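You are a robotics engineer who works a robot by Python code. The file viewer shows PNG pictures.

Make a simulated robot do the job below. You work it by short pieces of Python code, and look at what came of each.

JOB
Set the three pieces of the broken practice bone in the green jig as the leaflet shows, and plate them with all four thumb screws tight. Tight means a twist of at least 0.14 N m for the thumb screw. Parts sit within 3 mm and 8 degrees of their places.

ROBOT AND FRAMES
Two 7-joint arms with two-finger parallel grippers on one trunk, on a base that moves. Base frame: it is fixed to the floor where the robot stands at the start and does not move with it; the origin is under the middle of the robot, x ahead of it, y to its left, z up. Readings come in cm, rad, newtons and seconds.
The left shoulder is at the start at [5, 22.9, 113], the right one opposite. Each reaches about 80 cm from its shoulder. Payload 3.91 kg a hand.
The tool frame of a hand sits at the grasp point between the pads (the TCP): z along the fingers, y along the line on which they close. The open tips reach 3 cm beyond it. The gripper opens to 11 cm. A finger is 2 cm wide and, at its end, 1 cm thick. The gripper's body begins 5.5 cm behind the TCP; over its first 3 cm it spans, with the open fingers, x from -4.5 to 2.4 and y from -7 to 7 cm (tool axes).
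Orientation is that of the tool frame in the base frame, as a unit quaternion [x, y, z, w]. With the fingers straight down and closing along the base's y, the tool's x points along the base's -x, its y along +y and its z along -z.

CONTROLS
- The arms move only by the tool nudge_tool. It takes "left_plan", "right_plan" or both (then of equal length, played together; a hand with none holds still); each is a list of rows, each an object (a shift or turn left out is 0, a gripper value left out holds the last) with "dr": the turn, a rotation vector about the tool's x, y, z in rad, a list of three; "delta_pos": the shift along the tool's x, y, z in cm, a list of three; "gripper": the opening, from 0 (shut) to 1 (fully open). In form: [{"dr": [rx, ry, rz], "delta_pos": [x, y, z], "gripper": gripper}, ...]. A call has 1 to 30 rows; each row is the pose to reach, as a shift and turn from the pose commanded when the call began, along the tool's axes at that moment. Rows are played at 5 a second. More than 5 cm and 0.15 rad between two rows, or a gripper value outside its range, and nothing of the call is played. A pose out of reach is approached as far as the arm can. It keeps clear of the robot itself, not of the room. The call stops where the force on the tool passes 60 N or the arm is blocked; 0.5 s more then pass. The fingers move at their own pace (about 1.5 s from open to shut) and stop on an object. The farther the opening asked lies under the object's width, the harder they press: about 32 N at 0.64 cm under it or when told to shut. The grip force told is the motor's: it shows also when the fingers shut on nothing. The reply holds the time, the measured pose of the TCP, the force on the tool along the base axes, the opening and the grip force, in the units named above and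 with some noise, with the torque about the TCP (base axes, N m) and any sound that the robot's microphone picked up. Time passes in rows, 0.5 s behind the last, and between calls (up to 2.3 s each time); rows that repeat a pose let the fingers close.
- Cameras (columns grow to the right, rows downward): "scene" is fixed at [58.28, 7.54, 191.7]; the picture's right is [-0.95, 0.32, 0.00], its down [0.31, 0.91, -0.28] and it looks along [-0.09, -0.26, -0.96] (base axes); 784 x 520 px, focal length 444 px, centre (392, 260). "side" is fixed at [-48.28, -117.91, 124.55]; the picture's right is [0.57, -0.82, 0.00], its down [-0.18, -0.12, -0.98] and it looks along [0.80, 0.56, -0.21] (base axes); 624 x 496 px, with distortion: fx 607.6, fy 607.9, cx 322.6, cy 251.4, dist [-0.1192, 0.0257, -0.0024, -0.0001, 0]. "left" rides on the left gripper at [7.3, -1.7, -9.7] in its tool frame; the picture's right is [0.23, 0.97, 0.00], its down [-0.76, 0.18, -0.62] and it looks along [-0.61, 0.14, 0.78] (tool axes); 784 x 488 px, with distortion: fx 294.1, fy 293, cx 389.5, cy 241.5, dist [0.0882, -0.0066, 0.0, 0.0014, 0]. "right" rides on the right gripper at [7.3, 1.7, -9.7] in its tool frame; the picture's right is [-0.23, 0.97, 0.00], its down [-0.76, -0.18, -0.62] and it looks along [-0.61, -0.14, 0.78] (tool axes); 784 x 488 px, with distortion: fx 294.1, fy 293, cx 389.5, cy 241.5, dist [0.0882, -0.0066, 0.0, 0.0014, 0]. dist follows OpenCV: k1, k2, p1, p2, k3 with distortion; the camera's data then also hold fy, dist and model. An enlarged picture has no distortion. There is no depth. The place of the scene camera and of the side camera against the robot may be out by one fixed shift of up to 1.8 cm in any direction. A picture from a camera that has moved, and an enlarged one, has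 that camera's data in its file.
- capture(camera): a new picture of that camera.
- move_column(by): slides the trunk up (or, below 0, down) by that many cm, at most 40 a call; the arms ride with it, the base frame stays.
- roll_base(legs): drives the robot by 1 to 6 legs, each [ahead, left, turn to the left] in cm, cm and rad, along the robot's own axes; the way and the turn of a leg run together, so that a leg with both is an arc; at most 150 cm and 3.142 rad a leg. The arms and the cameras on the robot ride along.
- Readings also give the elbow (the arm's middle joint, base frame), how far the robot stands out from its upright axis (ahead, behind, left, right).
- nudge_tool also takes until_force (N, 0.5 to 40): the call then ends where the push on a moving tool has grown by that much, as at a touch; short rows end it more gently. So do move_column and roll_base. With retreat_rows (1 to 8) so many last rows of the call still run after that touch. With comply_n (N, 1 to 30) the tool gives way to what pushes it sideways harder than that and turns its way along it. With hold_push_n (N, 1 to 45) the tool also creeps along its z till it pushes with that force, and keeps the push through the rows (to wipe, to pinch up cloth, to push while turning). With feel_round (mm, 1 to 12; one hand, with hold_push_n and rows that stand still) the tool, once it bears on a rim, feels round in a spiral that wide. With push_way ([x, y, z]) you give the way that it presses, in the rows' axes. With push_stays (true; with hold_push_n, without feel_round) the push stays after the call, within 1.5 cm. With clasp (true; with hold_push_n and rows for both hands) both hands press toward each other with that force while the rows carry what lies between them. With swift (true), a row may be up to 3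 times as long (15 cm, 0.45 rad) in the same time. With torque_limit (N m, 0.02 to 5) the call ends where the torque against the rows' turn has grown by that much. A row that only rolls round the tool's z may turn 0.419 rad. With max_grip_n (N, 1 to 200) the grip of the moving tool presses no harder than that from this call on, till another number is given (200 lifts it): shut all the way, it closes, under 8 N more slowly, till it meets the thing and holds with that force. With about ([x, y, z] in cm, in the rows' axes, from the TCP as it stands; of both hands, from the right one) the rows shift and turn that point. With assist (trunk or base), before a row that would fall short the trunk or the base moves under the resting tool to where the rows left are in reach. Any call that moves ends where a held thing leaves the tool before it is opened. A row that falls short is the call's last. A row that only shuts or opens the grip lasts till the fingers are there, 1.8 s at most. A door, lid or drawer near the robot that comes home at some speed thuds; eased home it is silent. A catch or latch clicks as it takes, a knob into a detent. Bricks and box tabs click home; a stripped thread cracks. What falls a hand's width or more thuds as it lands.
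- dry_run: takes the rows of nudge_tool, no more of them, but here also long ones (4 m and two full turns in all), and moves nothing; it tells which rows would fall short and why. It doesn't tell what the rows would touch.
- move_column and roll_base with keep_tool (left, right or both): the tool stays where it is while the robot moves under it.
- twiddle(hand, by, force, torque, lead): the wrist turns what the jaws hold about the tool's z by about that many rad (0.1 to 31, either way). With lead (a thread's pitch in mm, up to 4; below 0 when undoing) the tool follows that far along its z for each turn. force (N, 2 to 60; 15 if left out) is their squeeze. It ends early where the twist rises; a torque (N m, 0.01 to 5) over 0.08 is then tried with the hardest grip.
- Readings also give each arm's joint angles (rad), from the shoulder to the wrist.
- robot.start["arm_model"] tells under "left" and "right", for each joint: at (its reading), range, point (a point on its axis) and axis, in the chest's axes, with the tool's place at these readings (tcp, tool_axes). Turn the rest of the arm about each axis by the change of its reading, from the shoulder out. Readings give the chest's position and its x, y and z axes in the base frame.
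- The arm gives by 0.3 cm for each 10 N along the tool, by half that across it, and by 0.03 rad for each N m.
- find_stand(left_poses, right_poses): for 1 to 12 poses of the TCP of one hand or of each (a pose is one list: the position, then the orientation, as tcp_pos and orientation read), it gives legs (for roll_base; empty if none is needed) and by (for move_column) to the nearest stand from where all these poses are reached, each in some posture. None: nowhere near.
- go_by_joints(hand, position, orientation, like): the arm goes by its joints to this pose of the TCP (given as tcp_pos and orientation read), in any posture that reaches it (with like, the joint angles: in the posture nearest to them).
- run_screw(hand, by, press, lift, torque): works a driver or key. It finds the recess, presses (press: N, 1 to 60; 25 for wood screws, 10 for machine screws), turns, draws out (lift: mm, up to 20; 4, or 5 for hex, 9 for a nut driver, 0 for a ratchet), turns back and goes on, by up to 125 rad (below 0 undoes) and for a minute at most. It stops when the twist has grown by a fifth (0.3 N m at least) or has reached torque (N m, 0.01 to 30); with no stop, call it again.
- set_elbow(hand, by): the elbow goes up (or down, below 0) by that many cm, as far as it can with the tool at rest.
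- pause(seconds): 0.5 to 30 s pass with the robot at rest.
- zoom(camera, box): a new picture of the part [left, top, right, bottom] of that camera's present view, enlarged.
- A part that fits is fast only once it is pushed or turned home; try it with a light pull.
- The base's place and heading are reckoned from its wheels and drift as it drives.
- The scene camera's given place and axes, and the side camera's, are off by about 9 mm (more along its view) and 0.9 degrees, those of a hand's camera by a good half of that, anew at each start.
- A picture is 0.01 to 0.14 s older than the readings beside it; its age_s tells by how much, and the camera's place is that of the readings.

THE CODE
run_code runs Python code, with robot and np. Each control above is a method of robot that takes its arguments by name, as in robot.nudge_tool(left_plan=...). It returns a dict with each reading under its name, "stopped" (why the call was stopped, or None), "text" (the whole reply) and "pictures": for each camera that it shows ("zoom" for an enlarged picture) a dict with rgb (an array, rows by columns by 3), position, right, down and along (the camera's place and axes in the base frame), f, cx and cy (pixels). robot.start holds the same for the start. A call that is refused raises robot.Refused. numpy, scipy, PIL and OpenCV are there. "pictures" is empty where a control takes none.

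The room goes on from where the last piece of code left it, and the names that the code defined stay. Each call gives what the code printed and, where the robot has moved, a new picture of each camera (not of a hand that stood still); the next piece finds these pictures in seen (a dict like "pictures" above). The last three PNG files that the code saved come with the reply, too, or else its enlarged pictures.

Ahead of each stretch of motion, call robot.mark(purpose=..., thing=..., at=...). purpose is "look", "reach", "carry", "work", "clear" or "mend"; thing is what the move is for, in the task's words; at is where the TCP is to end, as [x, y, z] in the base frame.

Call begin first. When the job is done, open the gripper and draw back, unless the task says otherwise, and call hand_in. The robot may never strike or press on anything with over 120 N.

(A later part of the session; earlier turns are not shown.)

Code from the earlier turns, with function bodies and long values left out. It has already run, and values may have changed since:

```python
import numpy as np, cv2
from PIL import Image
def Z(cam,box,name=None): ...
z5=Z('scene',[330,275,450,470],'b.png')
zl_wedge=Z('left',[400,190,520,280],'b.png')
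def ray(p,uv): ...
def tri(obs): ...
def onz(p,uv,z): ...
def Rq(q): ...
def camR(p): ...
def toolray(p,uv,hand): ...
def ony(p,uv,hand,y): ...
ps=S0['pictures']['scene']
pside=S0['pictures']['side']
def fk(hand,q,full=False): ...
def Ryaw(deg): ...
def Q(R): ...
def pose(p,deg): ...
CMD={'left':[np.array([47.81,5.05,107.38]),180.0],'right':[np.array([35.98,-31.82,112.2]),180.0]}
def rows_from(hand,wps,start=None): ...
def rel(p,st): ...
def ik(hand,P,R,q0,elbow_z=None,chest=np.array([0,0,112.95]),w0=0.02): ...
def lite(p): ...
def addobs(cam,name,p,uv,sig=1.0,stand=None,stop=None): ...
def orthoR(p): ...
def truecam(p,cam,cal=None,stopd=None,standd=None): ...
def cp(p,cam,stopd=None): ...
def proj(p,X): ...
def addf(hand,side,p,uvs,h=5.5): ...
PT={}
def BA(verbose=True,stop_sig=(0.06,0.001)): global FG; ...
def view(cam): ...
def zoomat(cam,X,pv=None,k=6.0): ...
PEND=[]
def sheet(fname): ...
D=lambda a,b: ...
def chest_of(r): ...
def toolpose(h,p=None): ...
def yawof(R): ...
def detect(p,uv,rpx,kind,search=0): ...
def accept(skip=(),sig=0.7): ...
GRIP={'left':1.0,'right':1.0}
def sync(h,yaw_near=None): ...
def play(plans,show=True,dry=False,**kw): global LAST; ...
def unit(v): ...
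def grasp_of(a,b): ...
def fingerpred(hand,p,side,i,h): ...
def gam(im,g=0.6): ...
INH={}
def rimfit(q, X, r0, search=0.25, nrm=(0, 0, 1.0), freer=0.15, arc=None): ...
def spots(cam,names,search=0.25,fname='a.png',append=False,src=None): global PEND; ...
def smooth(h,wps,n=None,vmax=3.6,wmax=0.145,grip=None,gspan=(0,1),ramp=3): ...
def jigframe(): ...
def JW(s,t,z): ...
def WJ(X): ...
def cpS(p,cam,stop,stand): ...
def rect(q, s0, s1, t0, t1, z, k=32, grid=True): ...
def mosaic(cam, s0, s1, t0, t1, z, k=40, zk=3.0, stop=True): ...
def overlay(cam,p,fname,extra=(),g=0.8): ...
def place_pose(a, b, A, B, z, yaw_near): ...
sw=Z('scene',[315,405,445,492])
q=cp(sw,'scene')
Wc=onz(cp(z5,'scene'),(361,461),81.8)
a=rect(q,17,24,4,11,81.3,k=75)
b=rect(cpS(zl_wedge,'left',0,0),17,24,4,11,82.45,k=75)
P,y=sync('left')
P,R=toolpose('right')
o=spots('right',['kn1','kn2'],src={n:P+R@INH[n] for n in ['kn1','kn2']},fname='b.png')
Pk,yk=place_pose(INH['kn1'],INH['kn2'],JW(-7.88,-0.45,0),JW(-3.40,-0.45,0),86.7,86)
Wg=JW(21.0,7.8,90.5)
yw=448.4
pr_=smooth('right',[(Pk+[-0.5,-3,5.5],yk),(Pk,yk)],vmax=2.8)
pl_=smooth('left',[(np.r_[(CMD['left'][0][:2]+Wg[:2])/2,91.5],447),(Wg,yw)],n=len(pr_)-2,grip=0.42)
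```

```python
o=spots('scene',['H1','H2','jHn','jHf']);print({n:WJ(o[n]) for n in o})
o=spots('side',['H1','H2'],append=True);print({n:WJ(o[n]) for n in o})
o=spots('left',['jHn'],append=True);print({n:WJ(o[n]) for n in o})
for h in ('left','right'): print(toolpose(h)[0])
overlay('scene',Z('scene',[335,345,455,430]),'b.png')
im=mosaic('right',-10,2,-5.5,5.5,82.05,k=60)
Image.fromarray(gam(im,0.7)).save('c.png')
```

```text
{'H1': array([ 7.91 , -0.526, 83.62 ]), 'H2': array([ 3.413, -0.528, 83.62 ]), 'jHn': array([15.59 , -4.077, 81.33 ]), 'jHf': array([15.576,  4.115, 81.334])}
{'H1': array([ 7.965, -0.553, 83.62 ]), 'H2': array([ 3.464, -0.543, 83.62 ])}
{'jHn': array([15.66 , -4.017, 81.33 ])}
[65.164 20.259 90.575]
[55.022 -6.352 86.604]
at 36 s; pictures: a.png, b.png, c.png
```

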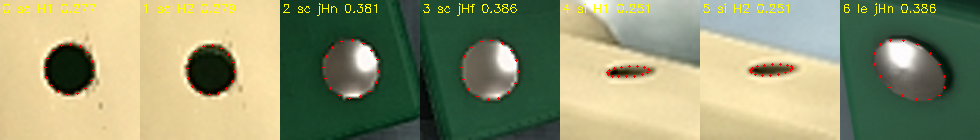

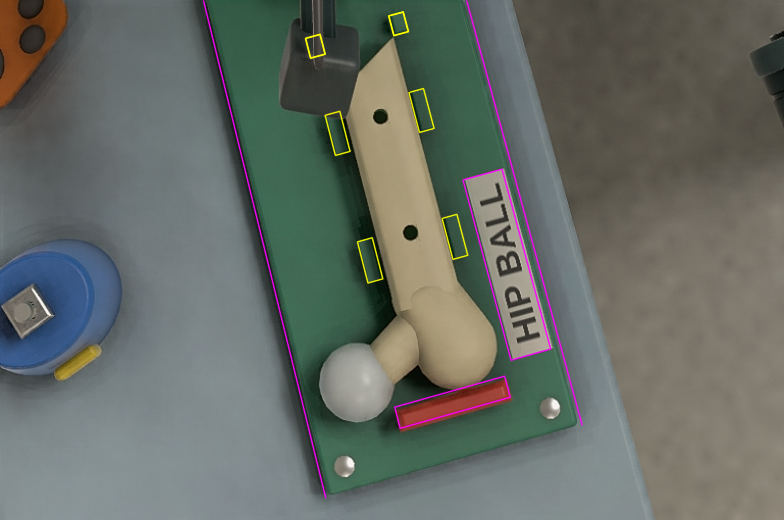

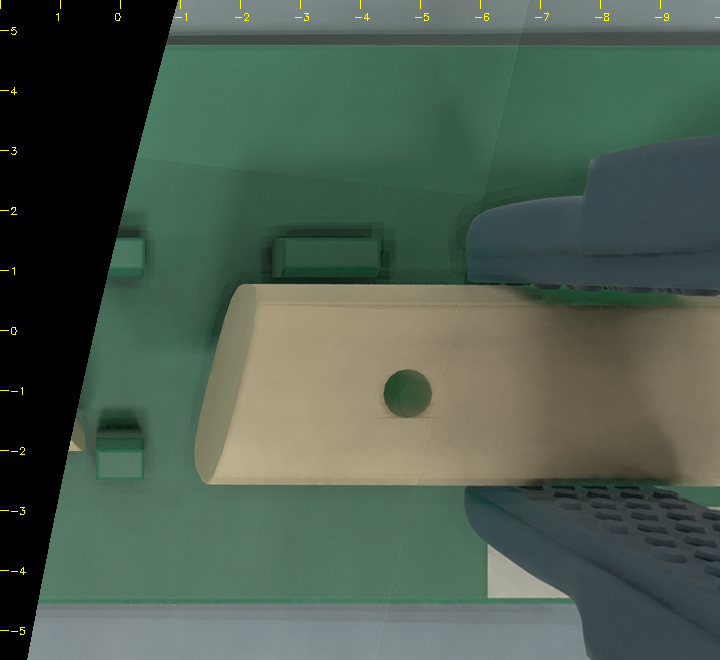

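```python
PEND[:]=[x for x in PEND];accept(skip=(2,3))
Pk,yk=place_pose(INH['kn1'],INH['kn2'],JW(-7.89,-0.49,0),JW(-3.40,-0.49,0),86.7,86)
sync('right')
r=play({'right':[(np.r_[Pk[:2],z],yk,None) for z in (86.1,85.55,85.25)]})
P,R=toolpose('right')
for n in ['kn1','kn2']: print(n,WJ(P+R@INH[n]))
sync('right')
if np.linalg.norm(P[:2]-Pk[:2])<0.25:
    r=play({'right':[(np.r_[Pk[:2],z],yk,None) for z in (84.95,84.7,84.55,84.4,84.3)]},until_force=4)
    P,R=toolpose('right')
    for n in ['kn1','kn2']: print(n,WJ(P+R@INH[n]))
im=mosaic('right',-10,2,-5.5,5.5,82.05,k=60)
Image.fromarray(gam(im,0.7)).save('c.png')
```

```text
right cmd [55.039 -6.324 85.25 ] 86.08 cam [55.147 -6.307 85.228] 86.39 [0.001 0.001] tcp [55.08, -6.24, 85.06] F [-0.1, -0.7, -0.8] T [0.05, 0.02, -0.05] w 2.55 24.5 q [1.501, 0.286, -1.77, 1.716, -1.67, 1.363, -0.072]
stopped: None ['clock: 37.3', "right joints allow a turn about the tool's z of: [3.142, -2.793]"]
kn1 [-7.867 -0.372 84.238]
kn2 [-3.373 -0.396 84.235]
right cmd [55.039 -6.324 84.3  ] 86.08 cam [55.092 -6.281 84.604] 86.29 [0.002 0.001] tcp [55.06, -6.39, 84.51] F [1.0, -2.1, 0.6] T [0.03, 0.03, -0.01] w 2.55 23.8 q [1.491, 0.283, -1.777, 1.71, -1.682, 1.354, -0.07]
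stopped: stopped in row 5 (right hand): the force on the tool changed by as much as was asked; the commanded pose now lies on the row's line, as far along as the tool got ['clock: 38.8', "right joints allow a turn about the tool's z of: [3.142, -2.793]", "stopped in row 5 (right hand): the force on the tool changed by as much as was asked; the commanded pose now lies on the row's line, as far along as the tool got"]
kn1 [-7.844 -0.431 83.614]
kn2 [-3.35  -0.448 83.612]
at 39 s; pictures: scene, right, side, c.png
```

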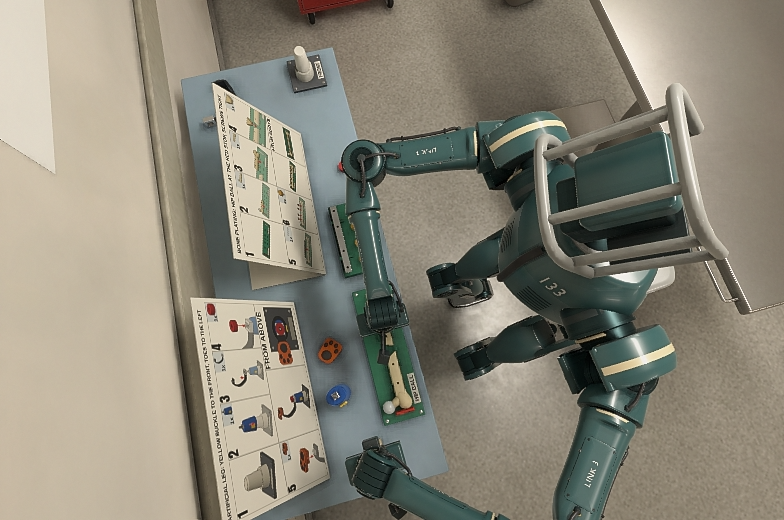

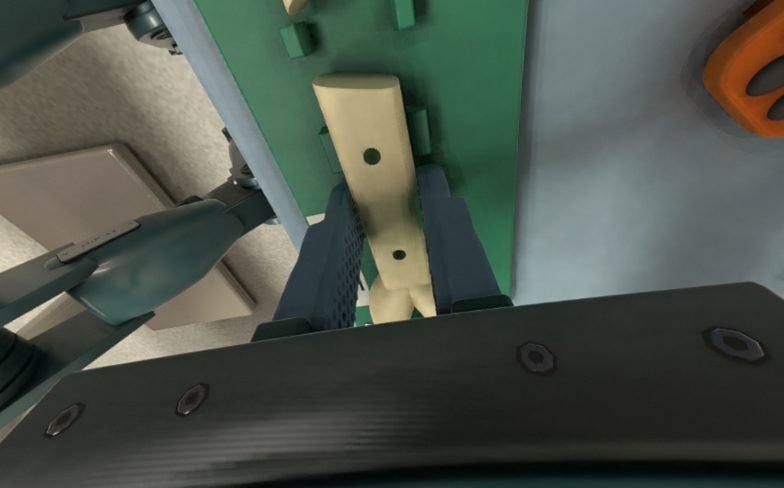

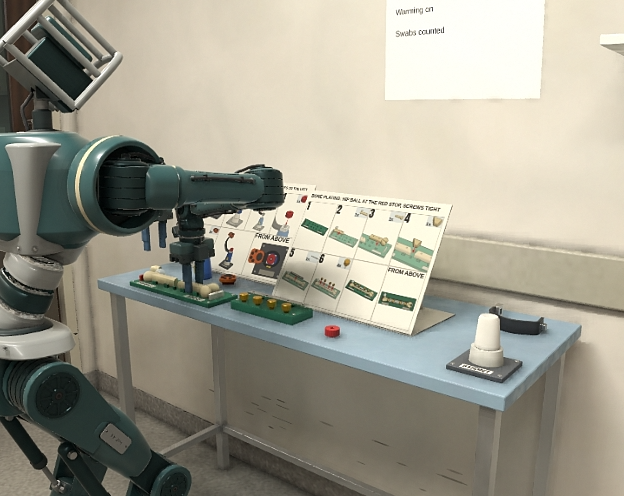

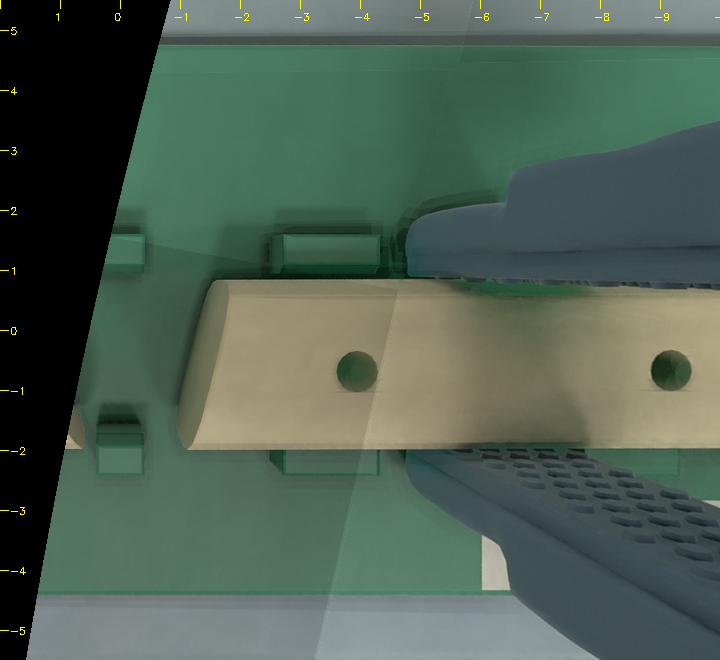

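```python
a=mosaic('left',17,24,4,11,82.42,k=75,zk=5);b=mosaic('left',17,24,4,11,81.25,k=75,zk=5)
Image.fromarray(np.hstack([a,b])).save('a.png')
zw=Z('left',[320,110,450,191],'b.png')
print(WJ(cp(zw,'left')['position']))
```

```text
[ 28.31    6.459 100.097]
at 39 s; pictures: a.png, b.png
```

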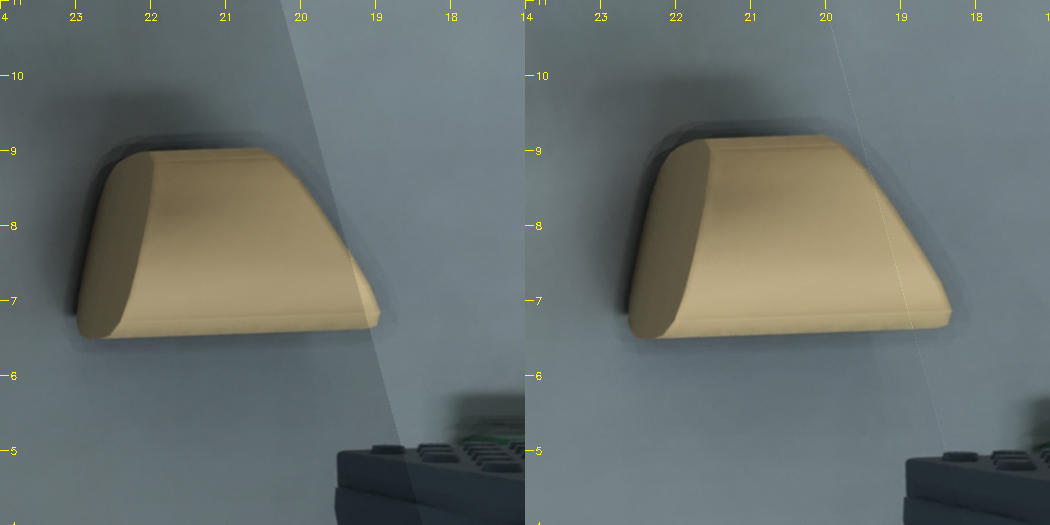

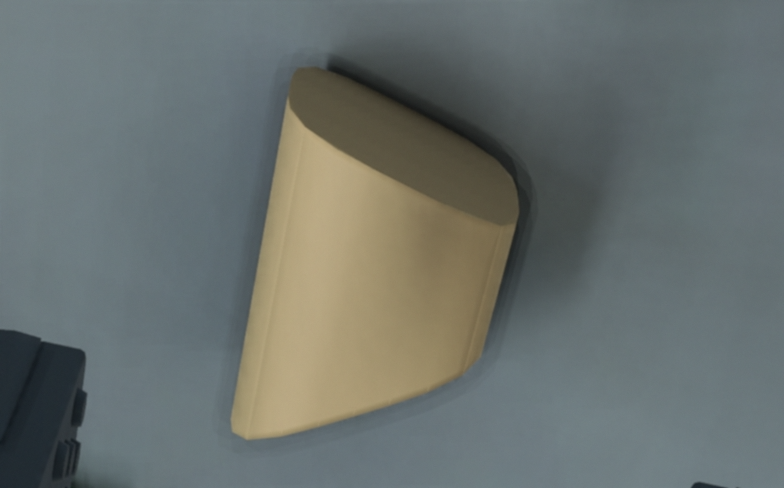

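```python
P,y=sync('right');C,es,et=jigframe()
robot.mark(purpose='clear',thing='knee piece',at=[float(P[0]),float(P[1]),89.5])
GRIP['right']=0.23;P1=P-0.07*es+[0,0,0.01]
r=play({'right':[(P1,y,None),(P1,y,0.35),(P1+[0,0,0.7],y,0.35),(P1+[0,0,2.3],y,0.35),(P1+[0,0,4.8],y,0.35)]})
PT['K1']=JW(-7.87,-0.5,83.62);PT['K2']=JW(-3.38,-0.5,83.62)
o=spots('right',['K1','K2']);print({n:WJ(o[n]) for n in o});accept()
Pp=(PT['p1']+PT['p4'])/2;up=unit(PT['p1']-PT['p4']);yp=np.degrees(np.arctan2(up[1],up[0]));print(Pp,yp)
sync('left');sync('right')
Wg=JW(21.0,7.85,84.02);yw=448.5
pr_=smooth('right',[(np.r_[(CMD['right'][0][:2]+Pp[:2])/2,92],yp),(np.r_[Pp[:2],90.5],yp)],vmax=3.0,grip=0.25)
pl_=smooth('left',[(Wg,yw)],n=len(pr_)-2,grip=0.35)
pl_+=[(Wg,yw,0.35)]*2+[(Wg,yw,0.0)];pr_+=[pr_[-1]]
print(len(pr_),len(pl_))
robot.mark(purpose='reach',thing='wedge piece of the bone',at=[float(v) for v in Wg])
r=play({'left':pl_,'right':pr_},max_grip_n=15)
```

```text
right cmd [55.088 -6.351 89.414] 86.29 cam [54.864 -6.421 89.486] 85.95 [0.003 0.001] tcp [54.86, -6.52, 89.42] F [0.1, 0.3, -0.5] T [-0.01, 0.0, -0.01] w 3.82 0.0 q [1.567, 0.305, -1.712, 1.758, -1.602, 1.429, -0.056]
stopped: None ['clock: 40.3', "right joints allow a turn about the tool's z of: [2.967, -2.793]"]
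{'K1': array([-7.904, -0.544, 83.62 ]), 'K2': array([-3.402, -0.543, 83.62 ])}
[ 58.271 -31.062  83.218] 86.14266189198305
13 13
left cmd [65.144 20.081 84.02 ] 448.5 cam [65.096 20.023 84.088] 88.58 [-0.005 -0.005] tcp [65.06, 20.08, 84.06] F [-0.1, -0.1, 0.7] T [0.0, 0.01, -0.03] w 2.5 15.9 q [1.637, 0.764, -1.993, 1.527, -1.496, 1.199, 2.295]
right cmd [ 58.271 -31.062  90.5  ] 86.14 cam [ 58.346 -31.206  90.372] 86.04 [0.002 0.002] tcp [58.44, -31.25, 90.36] F [-0.4, -0.3, -0.6] T [-0.01, 0.02, -0.02] w 2.84 0.1 q [1.595, 0.974, -1.726, 1.859, -1.597, 1.436, -0.625]
stopped: None ['clock: 44.3', "left joints allow a turn about the tool's z of: [5.236, -0.698]", "right joints allow a turn about the tool's z of: [3.491, -2.269]"]
at 44 s; pictures: scene, right, left, side, a.png
```

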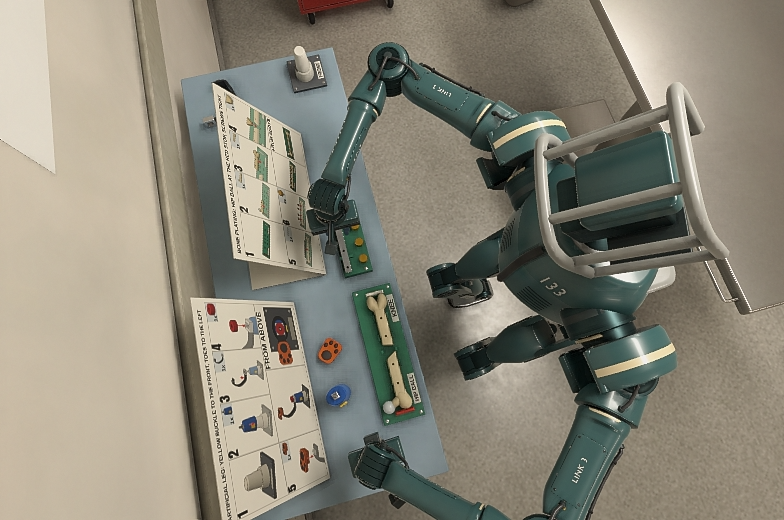

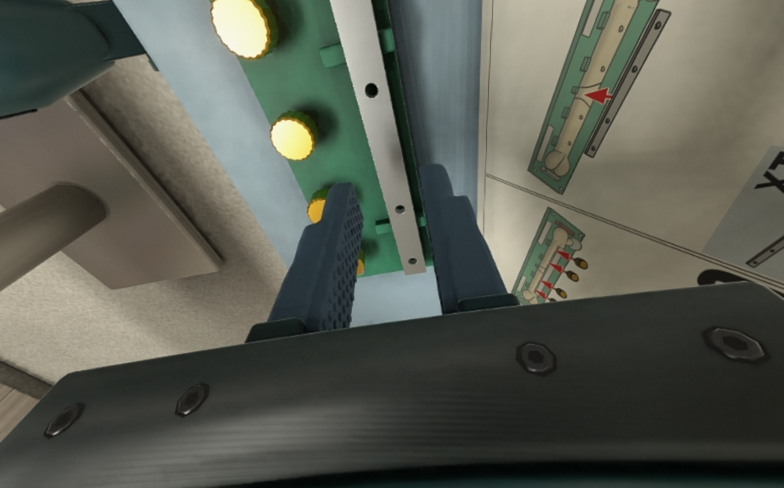

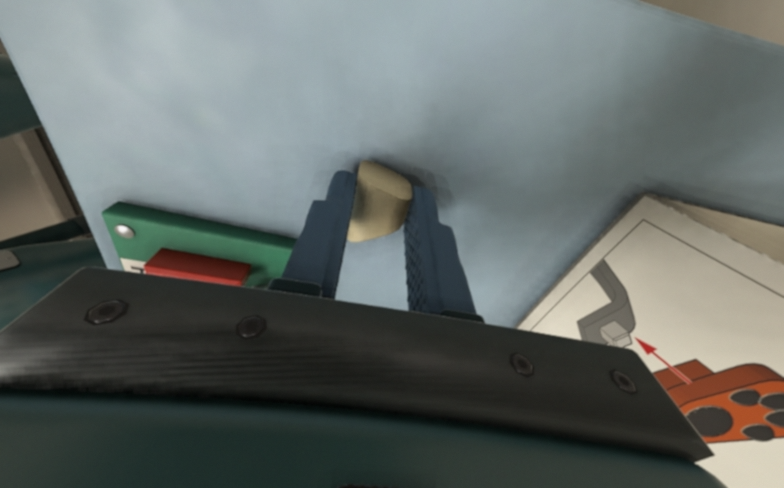

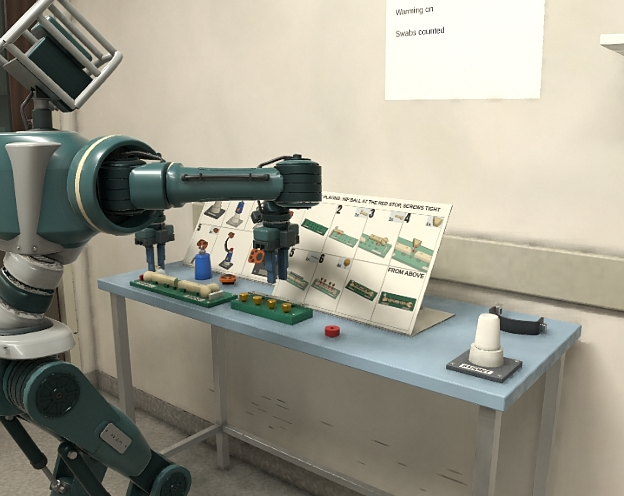

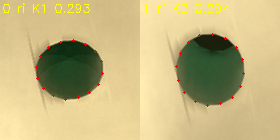

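```python
o=spots('scene',['H1','H2','K1','K2']);print({n:WJ(o[n]) for n in o})
o=spots('side',['H1','H2','K1','K2'],append=True);print({n:WJ(o[n]) for n in o})
o=spots('left',['jHn'],append=True);print({n:WJ(o[n]) for n in o})
o=spots('right',['p2','p3','p4'],append=True);print({n:o[n]-PT[n] for n in o})
accept()
sg=Z('scene',[325,305,455,392])
a=rect(cp(sg,'scene'),-4.5,4.5,-3.5,2.5,83.62,k=90)
zw2=Z('left',[320,150,450,250])
b=rect(cp(zw2,'left'),16.5,25.5,5,11,82.42,k=90)
Image.fromarray(np.vstack([a,gam(b,0.7)])).save('b.png');Image.fromarray(gam(zw2['rgb'],0.7)).save('c.png')
print(WJ(toolpose('left')[0]))
```

```text
{'H1': array([ 7.91 , -0.526, 83.62 ]), 'H2': array([ 3.413, -0.529, 83.62 ]), 'K1': array([-7.905, -0.533, 83.62 ]), 'K2': array([-3.408, -0.54 , 83.62 ])}
{'H1': array([ 7.965, -0.553, 83.62 ]), 'H2': array([ 3.459, -0.544, 83.62 ]), 'K1': array([-7.862, -0.514, 83.62 ]), 'K2': array([-3.384, -0.531, 83.62 ])}
{'jHn': array([15.527, -4.056, 81.33 ])}
{'p2': array([-0.072, -0.171,  0.   ]), 'p3': array([-0.074, -0.171,  0.   ]), 'p4': array([-0.071, -0.165,  0.   ])}
[20.939  7.806 84.088]
at 44 s; pictures: a.png, b.png, c.png
```

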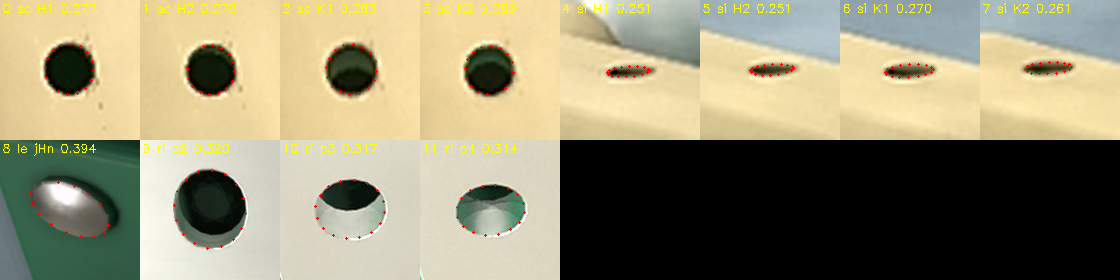

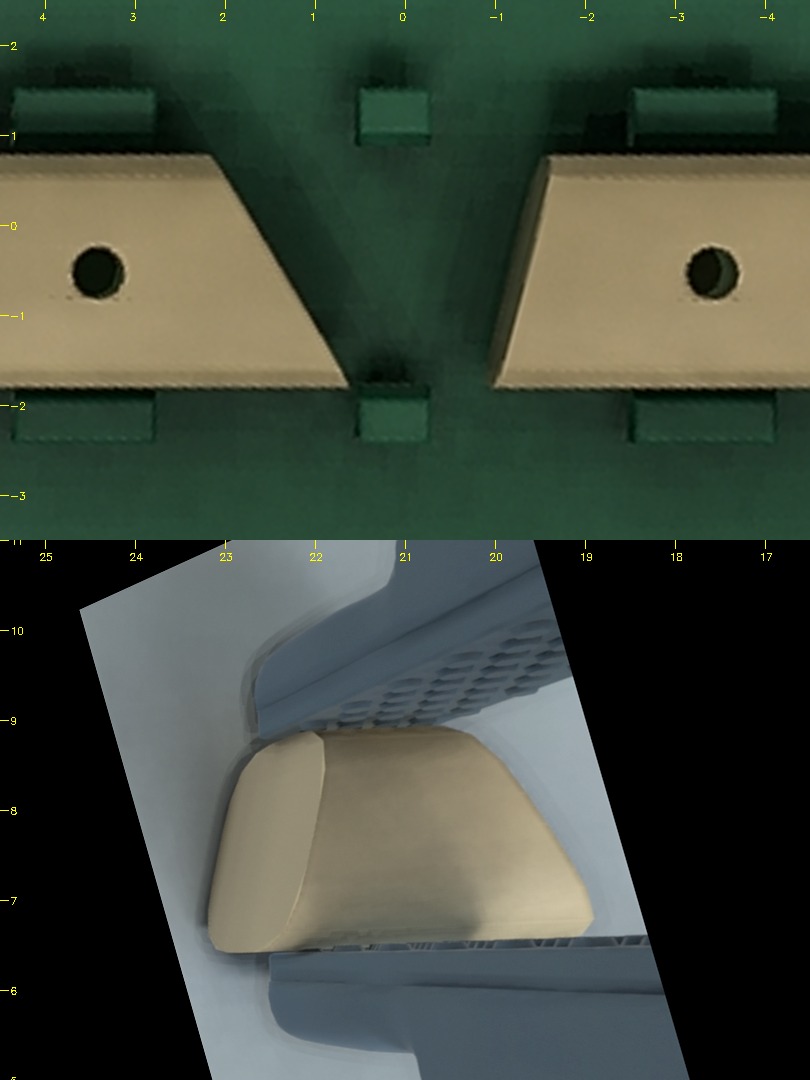

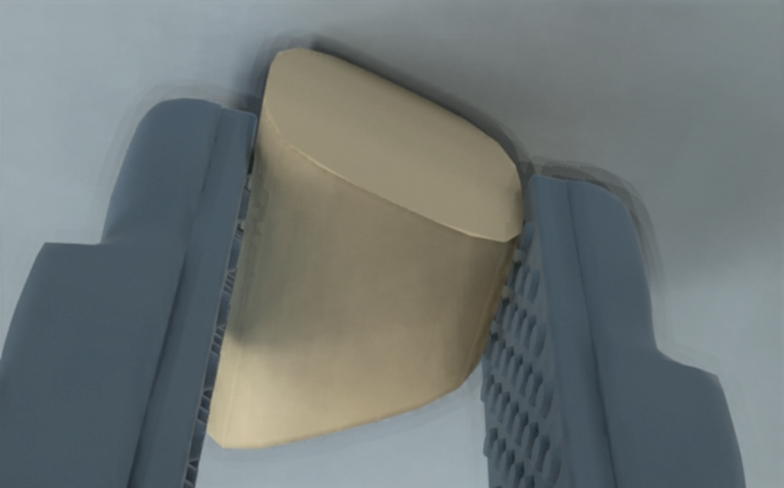

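```python
sd=BA()
print({n:WJ(PT[n]) for n in ['H1','H2','K2','K1']})
P,y=sync('left');C,es,et=jigframe();YJ=np.degrees(np.arctan2(es[1],es[0]))
Wt=JW(-0.235,-0.53+0.22,88.2);ywt=YJ+180
pl_=smooth('left',[(P+[0,0,4.0],y),(np.r_[(P[:2]+Wt[:2])/2,92.5],(y+ywt)/2),(Wt+[0,0,2.6],ywt),(Wt,ywt)],n=30)
print(play({'left':pl_},dry=True))
robot.mark(purpose='carry',thing='wedge piece into the gap',at=[float(Wt[0]),float(Wt[1]),85.3])
r=play({'left':pl_})
print(WJ(toolpose('left')[0]))
o=spots('left',['K2','H2']);print({n:WJ(o[n]) for n in o})
zw3=Z('left',[300,110,490,300],'b.png')
```

```text
rms 0.22 finger 0.58 FG [    0.1       0.086     0.959     2.994 -1854.411  1267.555   622.053]
scene [-0.099  0.052 -0.233] [-0.261  0.479 -0.165] sd [0.384 0.2   0.171] [0.097 0.194 0.088]
side [-0.918 -0.034 -1.892] [-0.008  0.746  0.066] sd [0.268 0.283 0.202] [0.113 0.098 0.087]
left [0.485 0.118 0.26 ] [ 0.146 -0.367 -0.193] sd [0.027 0.071 0.103] [0.141 0.078 0.068]
right [0.011 0.08  1.489] [ 0.043 -0.001 -0.388] sd [0.022 0.065 0.098] [0.075 0.066 0.066]
stand 0 [-0.611 -0.018 -0.005]
stand 1 [-0.423 -0.063 -0.003]
{'H1': array([ 7.914, -0.552, 83.618]), 'H2': array([ 3.426, -0.55 , 83.604]), 'K2': array([-3.403, -0.542, 83.607]), 'K1': array([-7.91 , -0.54 , 83.619])}
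every row is in reach
left cmd [55.581 -0.614 88.2  ] 266.15 cam [55.648 -0.605 88.182] -93.87 [ 0.    -0.002] tcp [55.65, -0.67, 88.29] F [-0.1, -0.1, -0.3] T [0.0, -0.03, 0.01] w 2.5 16.1 q [1.642, 0.398, -1.845, 1.803, -1.56, 1.314, -0.234]
stopped: None ['clock: 50.7', "left joints allow a turn about the tool's z of: [2.618, -3.316]"]
[-0.222 -0.244 88.182]
{'K2': array([-3.455, -0.48 , 83.607]), 'H2': array([ 3.406, -0.508, 83.604])}
at 51 s; pictures: scene, left, side, a.png, b.png
```

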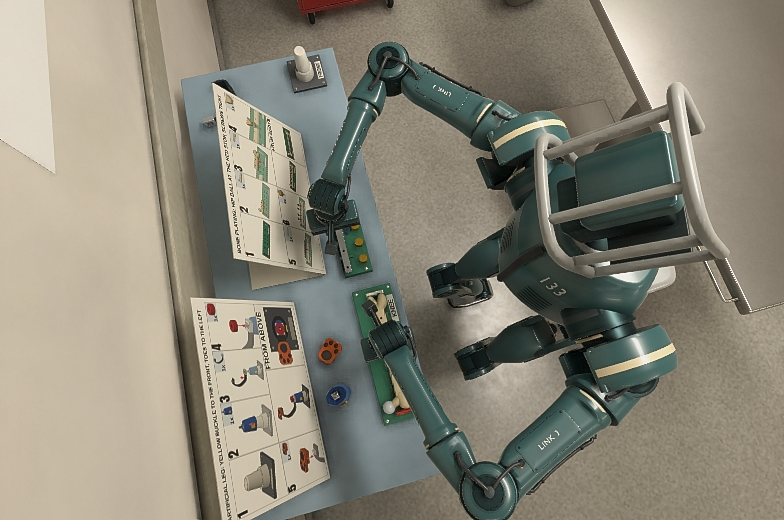

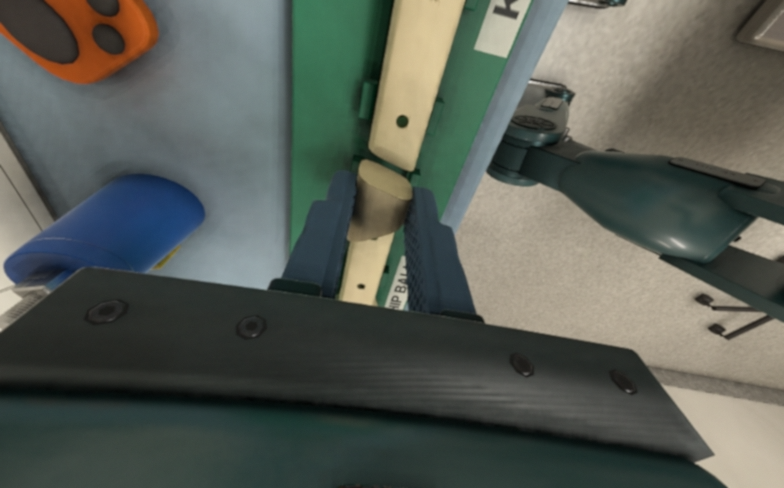

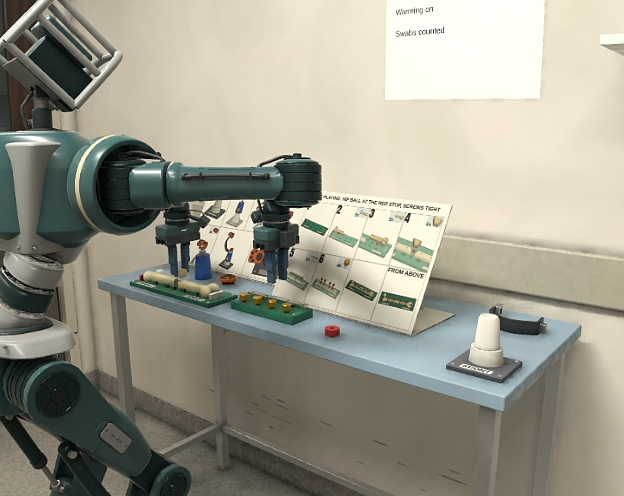

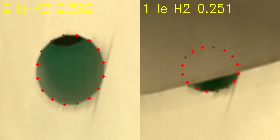

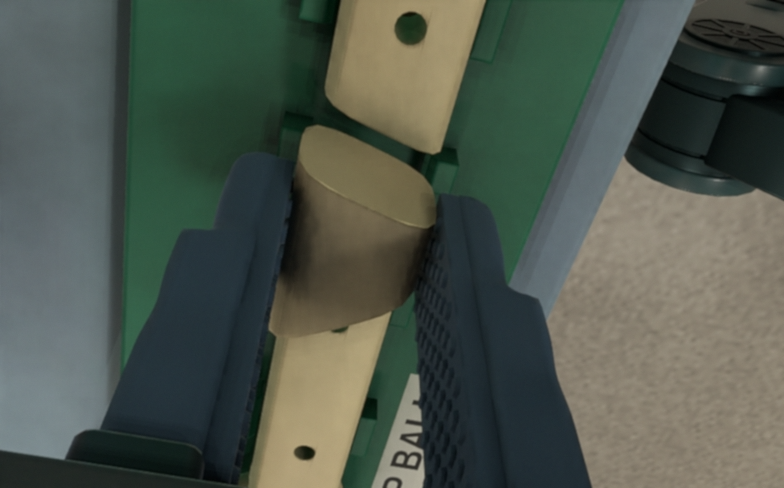

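```python
o=spots('left',['K2','H1','K1']);print({n:WJ(o[n])-WJ(PT[n]) for n in o})
zw4=Z('left',[310,105,460,255]);q=cp(zw4,'left')
ztop=toolpose('left')[0][2]-(84.088-82.42)
a=rect(q,-4.5,3.5,-3,2,83.61,k=100);b=rect(q,-4.5,3.5,-3,2,ztop,k=100)
Image.fromarray(gam(np.vstack([a,b]),0.7)).save('b.png')
```

```text
{'K2': array([-0.052,  0.062,  0.   ]), 'H1': array([-0.055,  0.077,  0.   ])}
at 51 s; pictures: a.png, b.png
```

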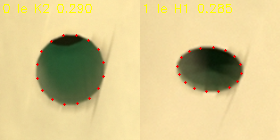

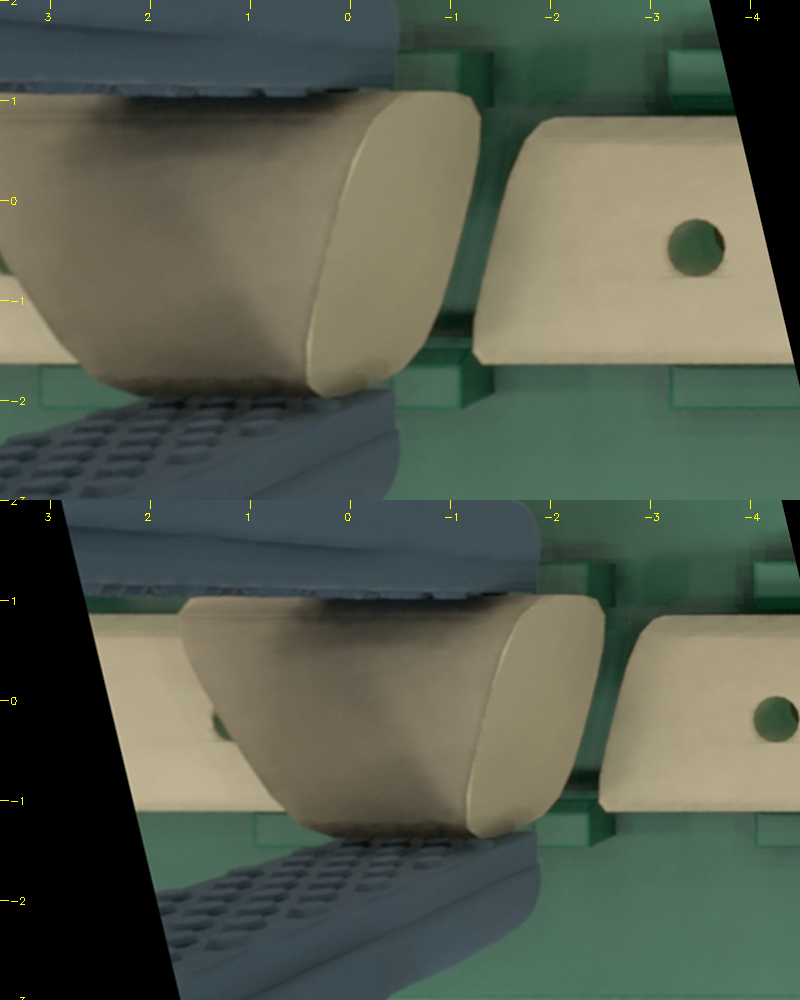

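```python
accept()
sync('left');ywt=YJ+180
wp=[(JW(-0.28,-0.26,87.8),ywt,None),(JW(-0.285,-0.28,87.45),ywt,None),(JW(-0.28,-0.34,87.15),ywt,None),(JW(-0.275,-0.45,86.85),ywt,None)]
r=play({'left':wp},until_force=3)
print(WJ(toolpose('left')[0]))
o=spots('left',['K2','H1']);print({n:WJ(o[n])-WJ(PT[n]) for n in o})
zw4=Z('left',[310,105,460,255]);q=cp(zw4,'left')
ztop=toolpose('left')[0][2]-(84.088-82.42)
a=rect(q,-4.5,3.5,-3,2,83.61,k=100);b=rect(q,-4.5,3.5,-3,2,ztop,k=100)
Image.fromarray(gam(np.vstack([a,b]),0.7)).save('b.png')
```

```text
left cmd [55.438 -0.644 86.85 ] 266.15 cam [55.344 -0.592 86.844] -93.9 [-0.001 -0.002] tcp [55.41, -0.73, 86.91] F [-0.5, -0.7, -0.4] T [0.01, 0.0, 0.0] w 2.5 15.9 q [1.62, 0.394, -1.861, 1.803, -1.588, 1.293, -0.222]
stopped: None ['clock: 51.9', "left joints allow a turn about the tool's z of: [2.793, -3.142]"]
[-0.229 -0.548 86.844]
{'K2': array([-0.014,  0.01 ,  0.   ]), 'H1': array([0.034, 0.04 , 0.   ])}
at 52 s; pictures: scene, left, side, a.png, b.png
```

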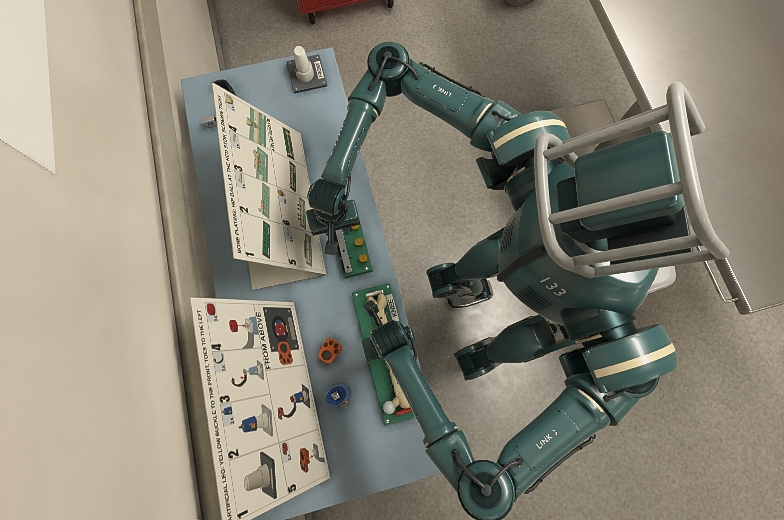

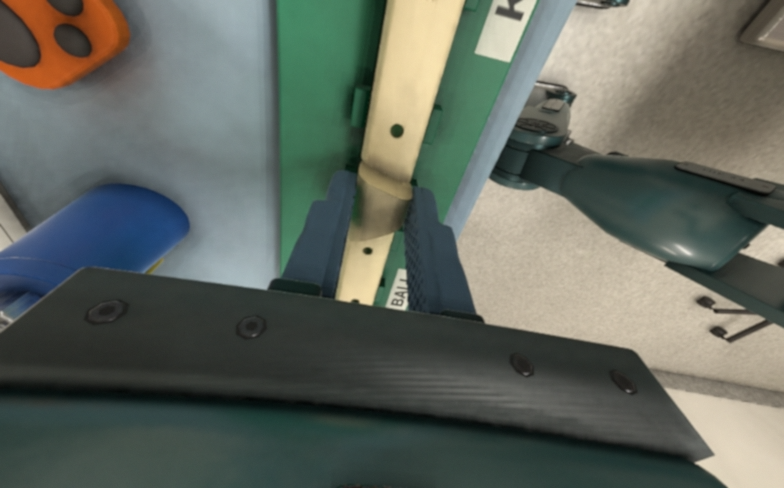

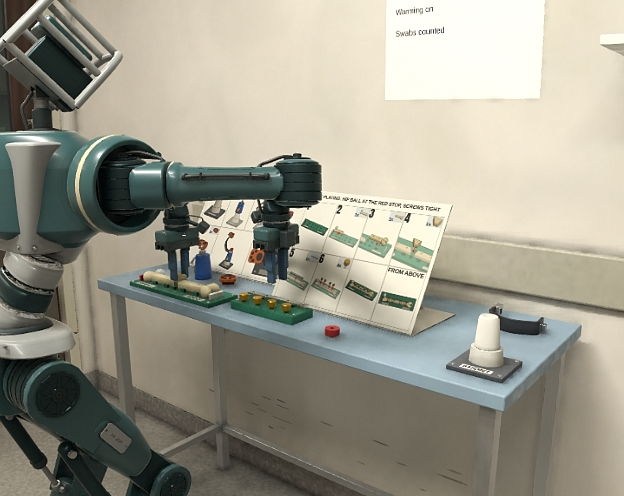

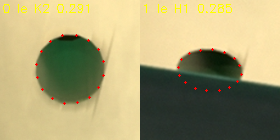

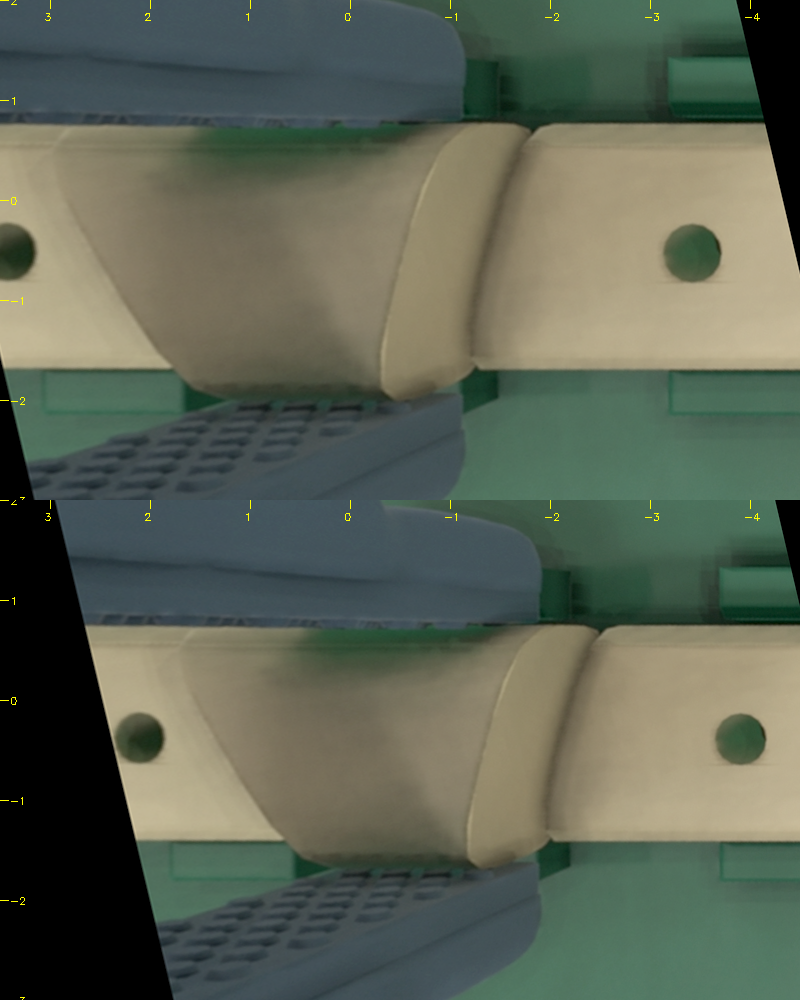

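```python
P,y=sync('left')
r=play({'left':[(np.r_[P[:2],z],y,None) for z in (86.45,86.05,85.7,85.45,85.25,85.1,85.0)]},until_force=4)
print(WJ(toolpose('left')[0]))
o=spots('left',['K2','H2']);print({n:WJ(o[n])-WJ(PT[n]) for n in o})
zw4=Z('left',[310,110,460,290]);q=cp(zw4,'left')
a=rect(q,-4.5,4.5,-3,2,83.61,k=100)
Image.fromarray(gam(a,0.7)).save('b.png')
```

```text
left cmd [55.344 -0.592 85.   ] 266.1 cam [55.504 -0.739 85.259] -93.98 [-0.002 -0.003] tcp [55.42, -0.81, 85.3] F [0.0, 0.0, 0.6] T [0.06, -0.02, -0.03] w 2.5 15.1 q [1.59, 0.386, -1.878, 1.785, -1.618, 1.272, -0.222]
stopped: stopped in row 7 (left hand): the force on the tool changed by as much as was asked; the commanded pose now lies on the row's line, as far along as the tool got ['clock: 54.1', "left joints allow a turn about the tool's z of: [2.793, -3.142]", "stopped in row 7 (left hand): the force on the tool changed by as much as was asked; the commanded pose now lies on the row's line, as far along as the tool got"]
[-0.365 -0.378 85.259]
{'K2': array([-0.169,  0.19 ,  0.   ]), 'H2': array([-0.103,  0.224,  0.   ])}
at 54 s; pictures: scene, left, side, a.png, b.png
```

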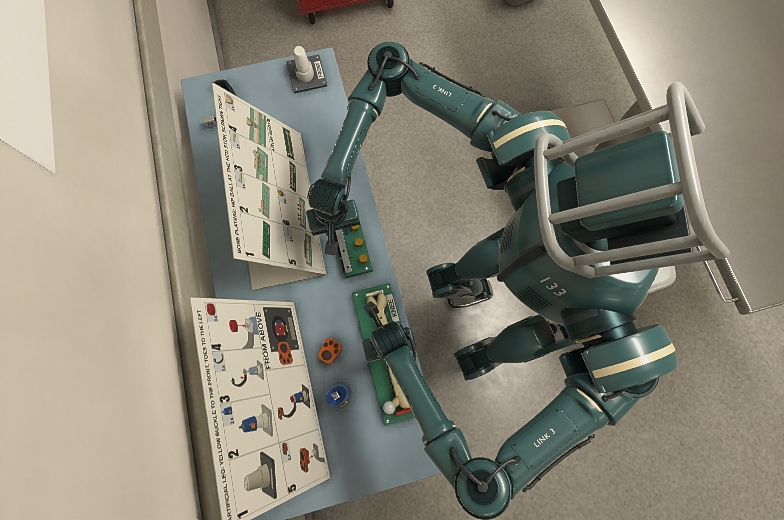

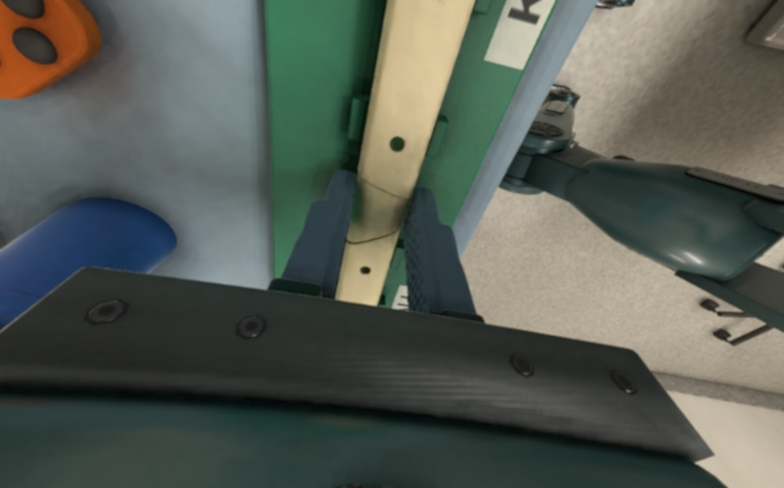

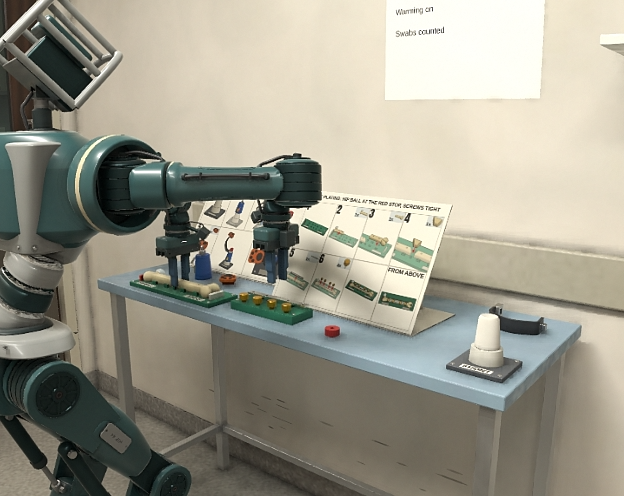

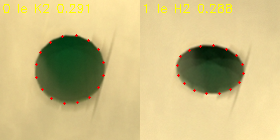

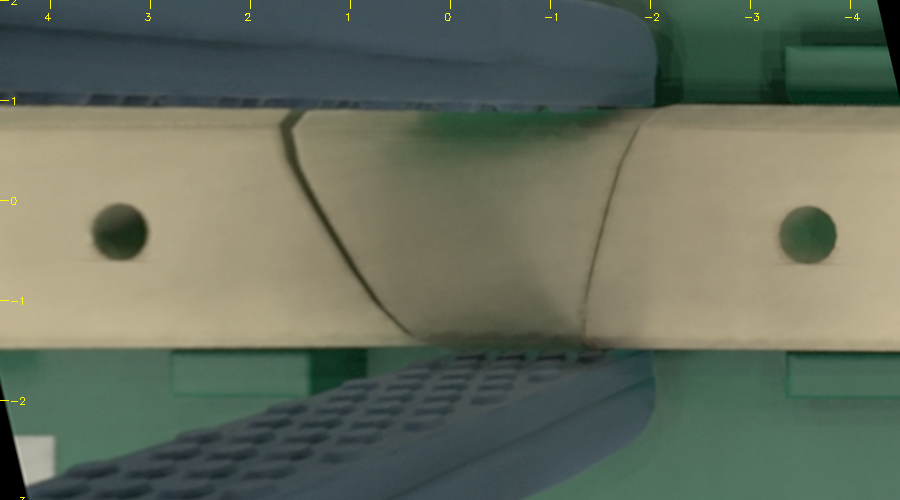

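```python
P,y=sync('left')
Lrest=np.array([50,28,97.])
robot.mark(purpose='clear',thing='wedge piece',at=[float(v) for v in Lrest])
GRIP['left']=0.32
pl_=[(P,y,0.32)]+smooth('left',[(P+[0,0,4.0],y),(P+[-1,6,9],y),(Lrest,y)],grip=0.32)
r=play({'left':pl_})
o=spots('scene',['H1','H2','K2','K1']);print({n:WJ(o[n]) for n in o})
o2=spots('side',['H1','H2','K2','K1'],append=True);print({n:WJ(o2[n]) for n in o2})
sg=Z('scene',[325,305,455,392])
a=rect(cp(sg,'scene'),-4.5,4.5,-3.5,2.5,83.62,k=90)
Image.fromarray(a).save('b.png')
zz=Z('side',[130,255,234,320],'c.png')
```

```text
left cmd [50. 28. 97.] 266.02 cam [49.816 28.242 96.787] -93.91 [ 0.001 -0.003] tcp [49.86, 28.21, 96.8] F [-0.4, 0.3, -0.1] T [0.03, -0.01, 0.01] w 3.49 0.1 q [1.836, 1.393, -1.763, 2.164, -1.492, 1.599, -0.859]
stopped: None ['clock: 57.5', "left joints allow a turn about the tool's z of: [2.094, -3.84]"]
{'H1': array([ 7.926, -0.498, 83.618]), 'H2': array([ 3.425, -0.465, 83.604]), 'K2': array([-3.482, -0.487, 83.607]), 'K1': array([-7.977, -0.511, 83.619])}
{'H1': array([ 7.854, -0.58 , 83.618]), 'H2': array([ 3.414, -0.511, 83.604]), 'K2': array([-3.482, -0.497, 83.607]), 'K1': array([-7.99 , -0.574, 83.619])}
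at 58 s; pictures: scene, left, side, a.png, b.png, c.png
```

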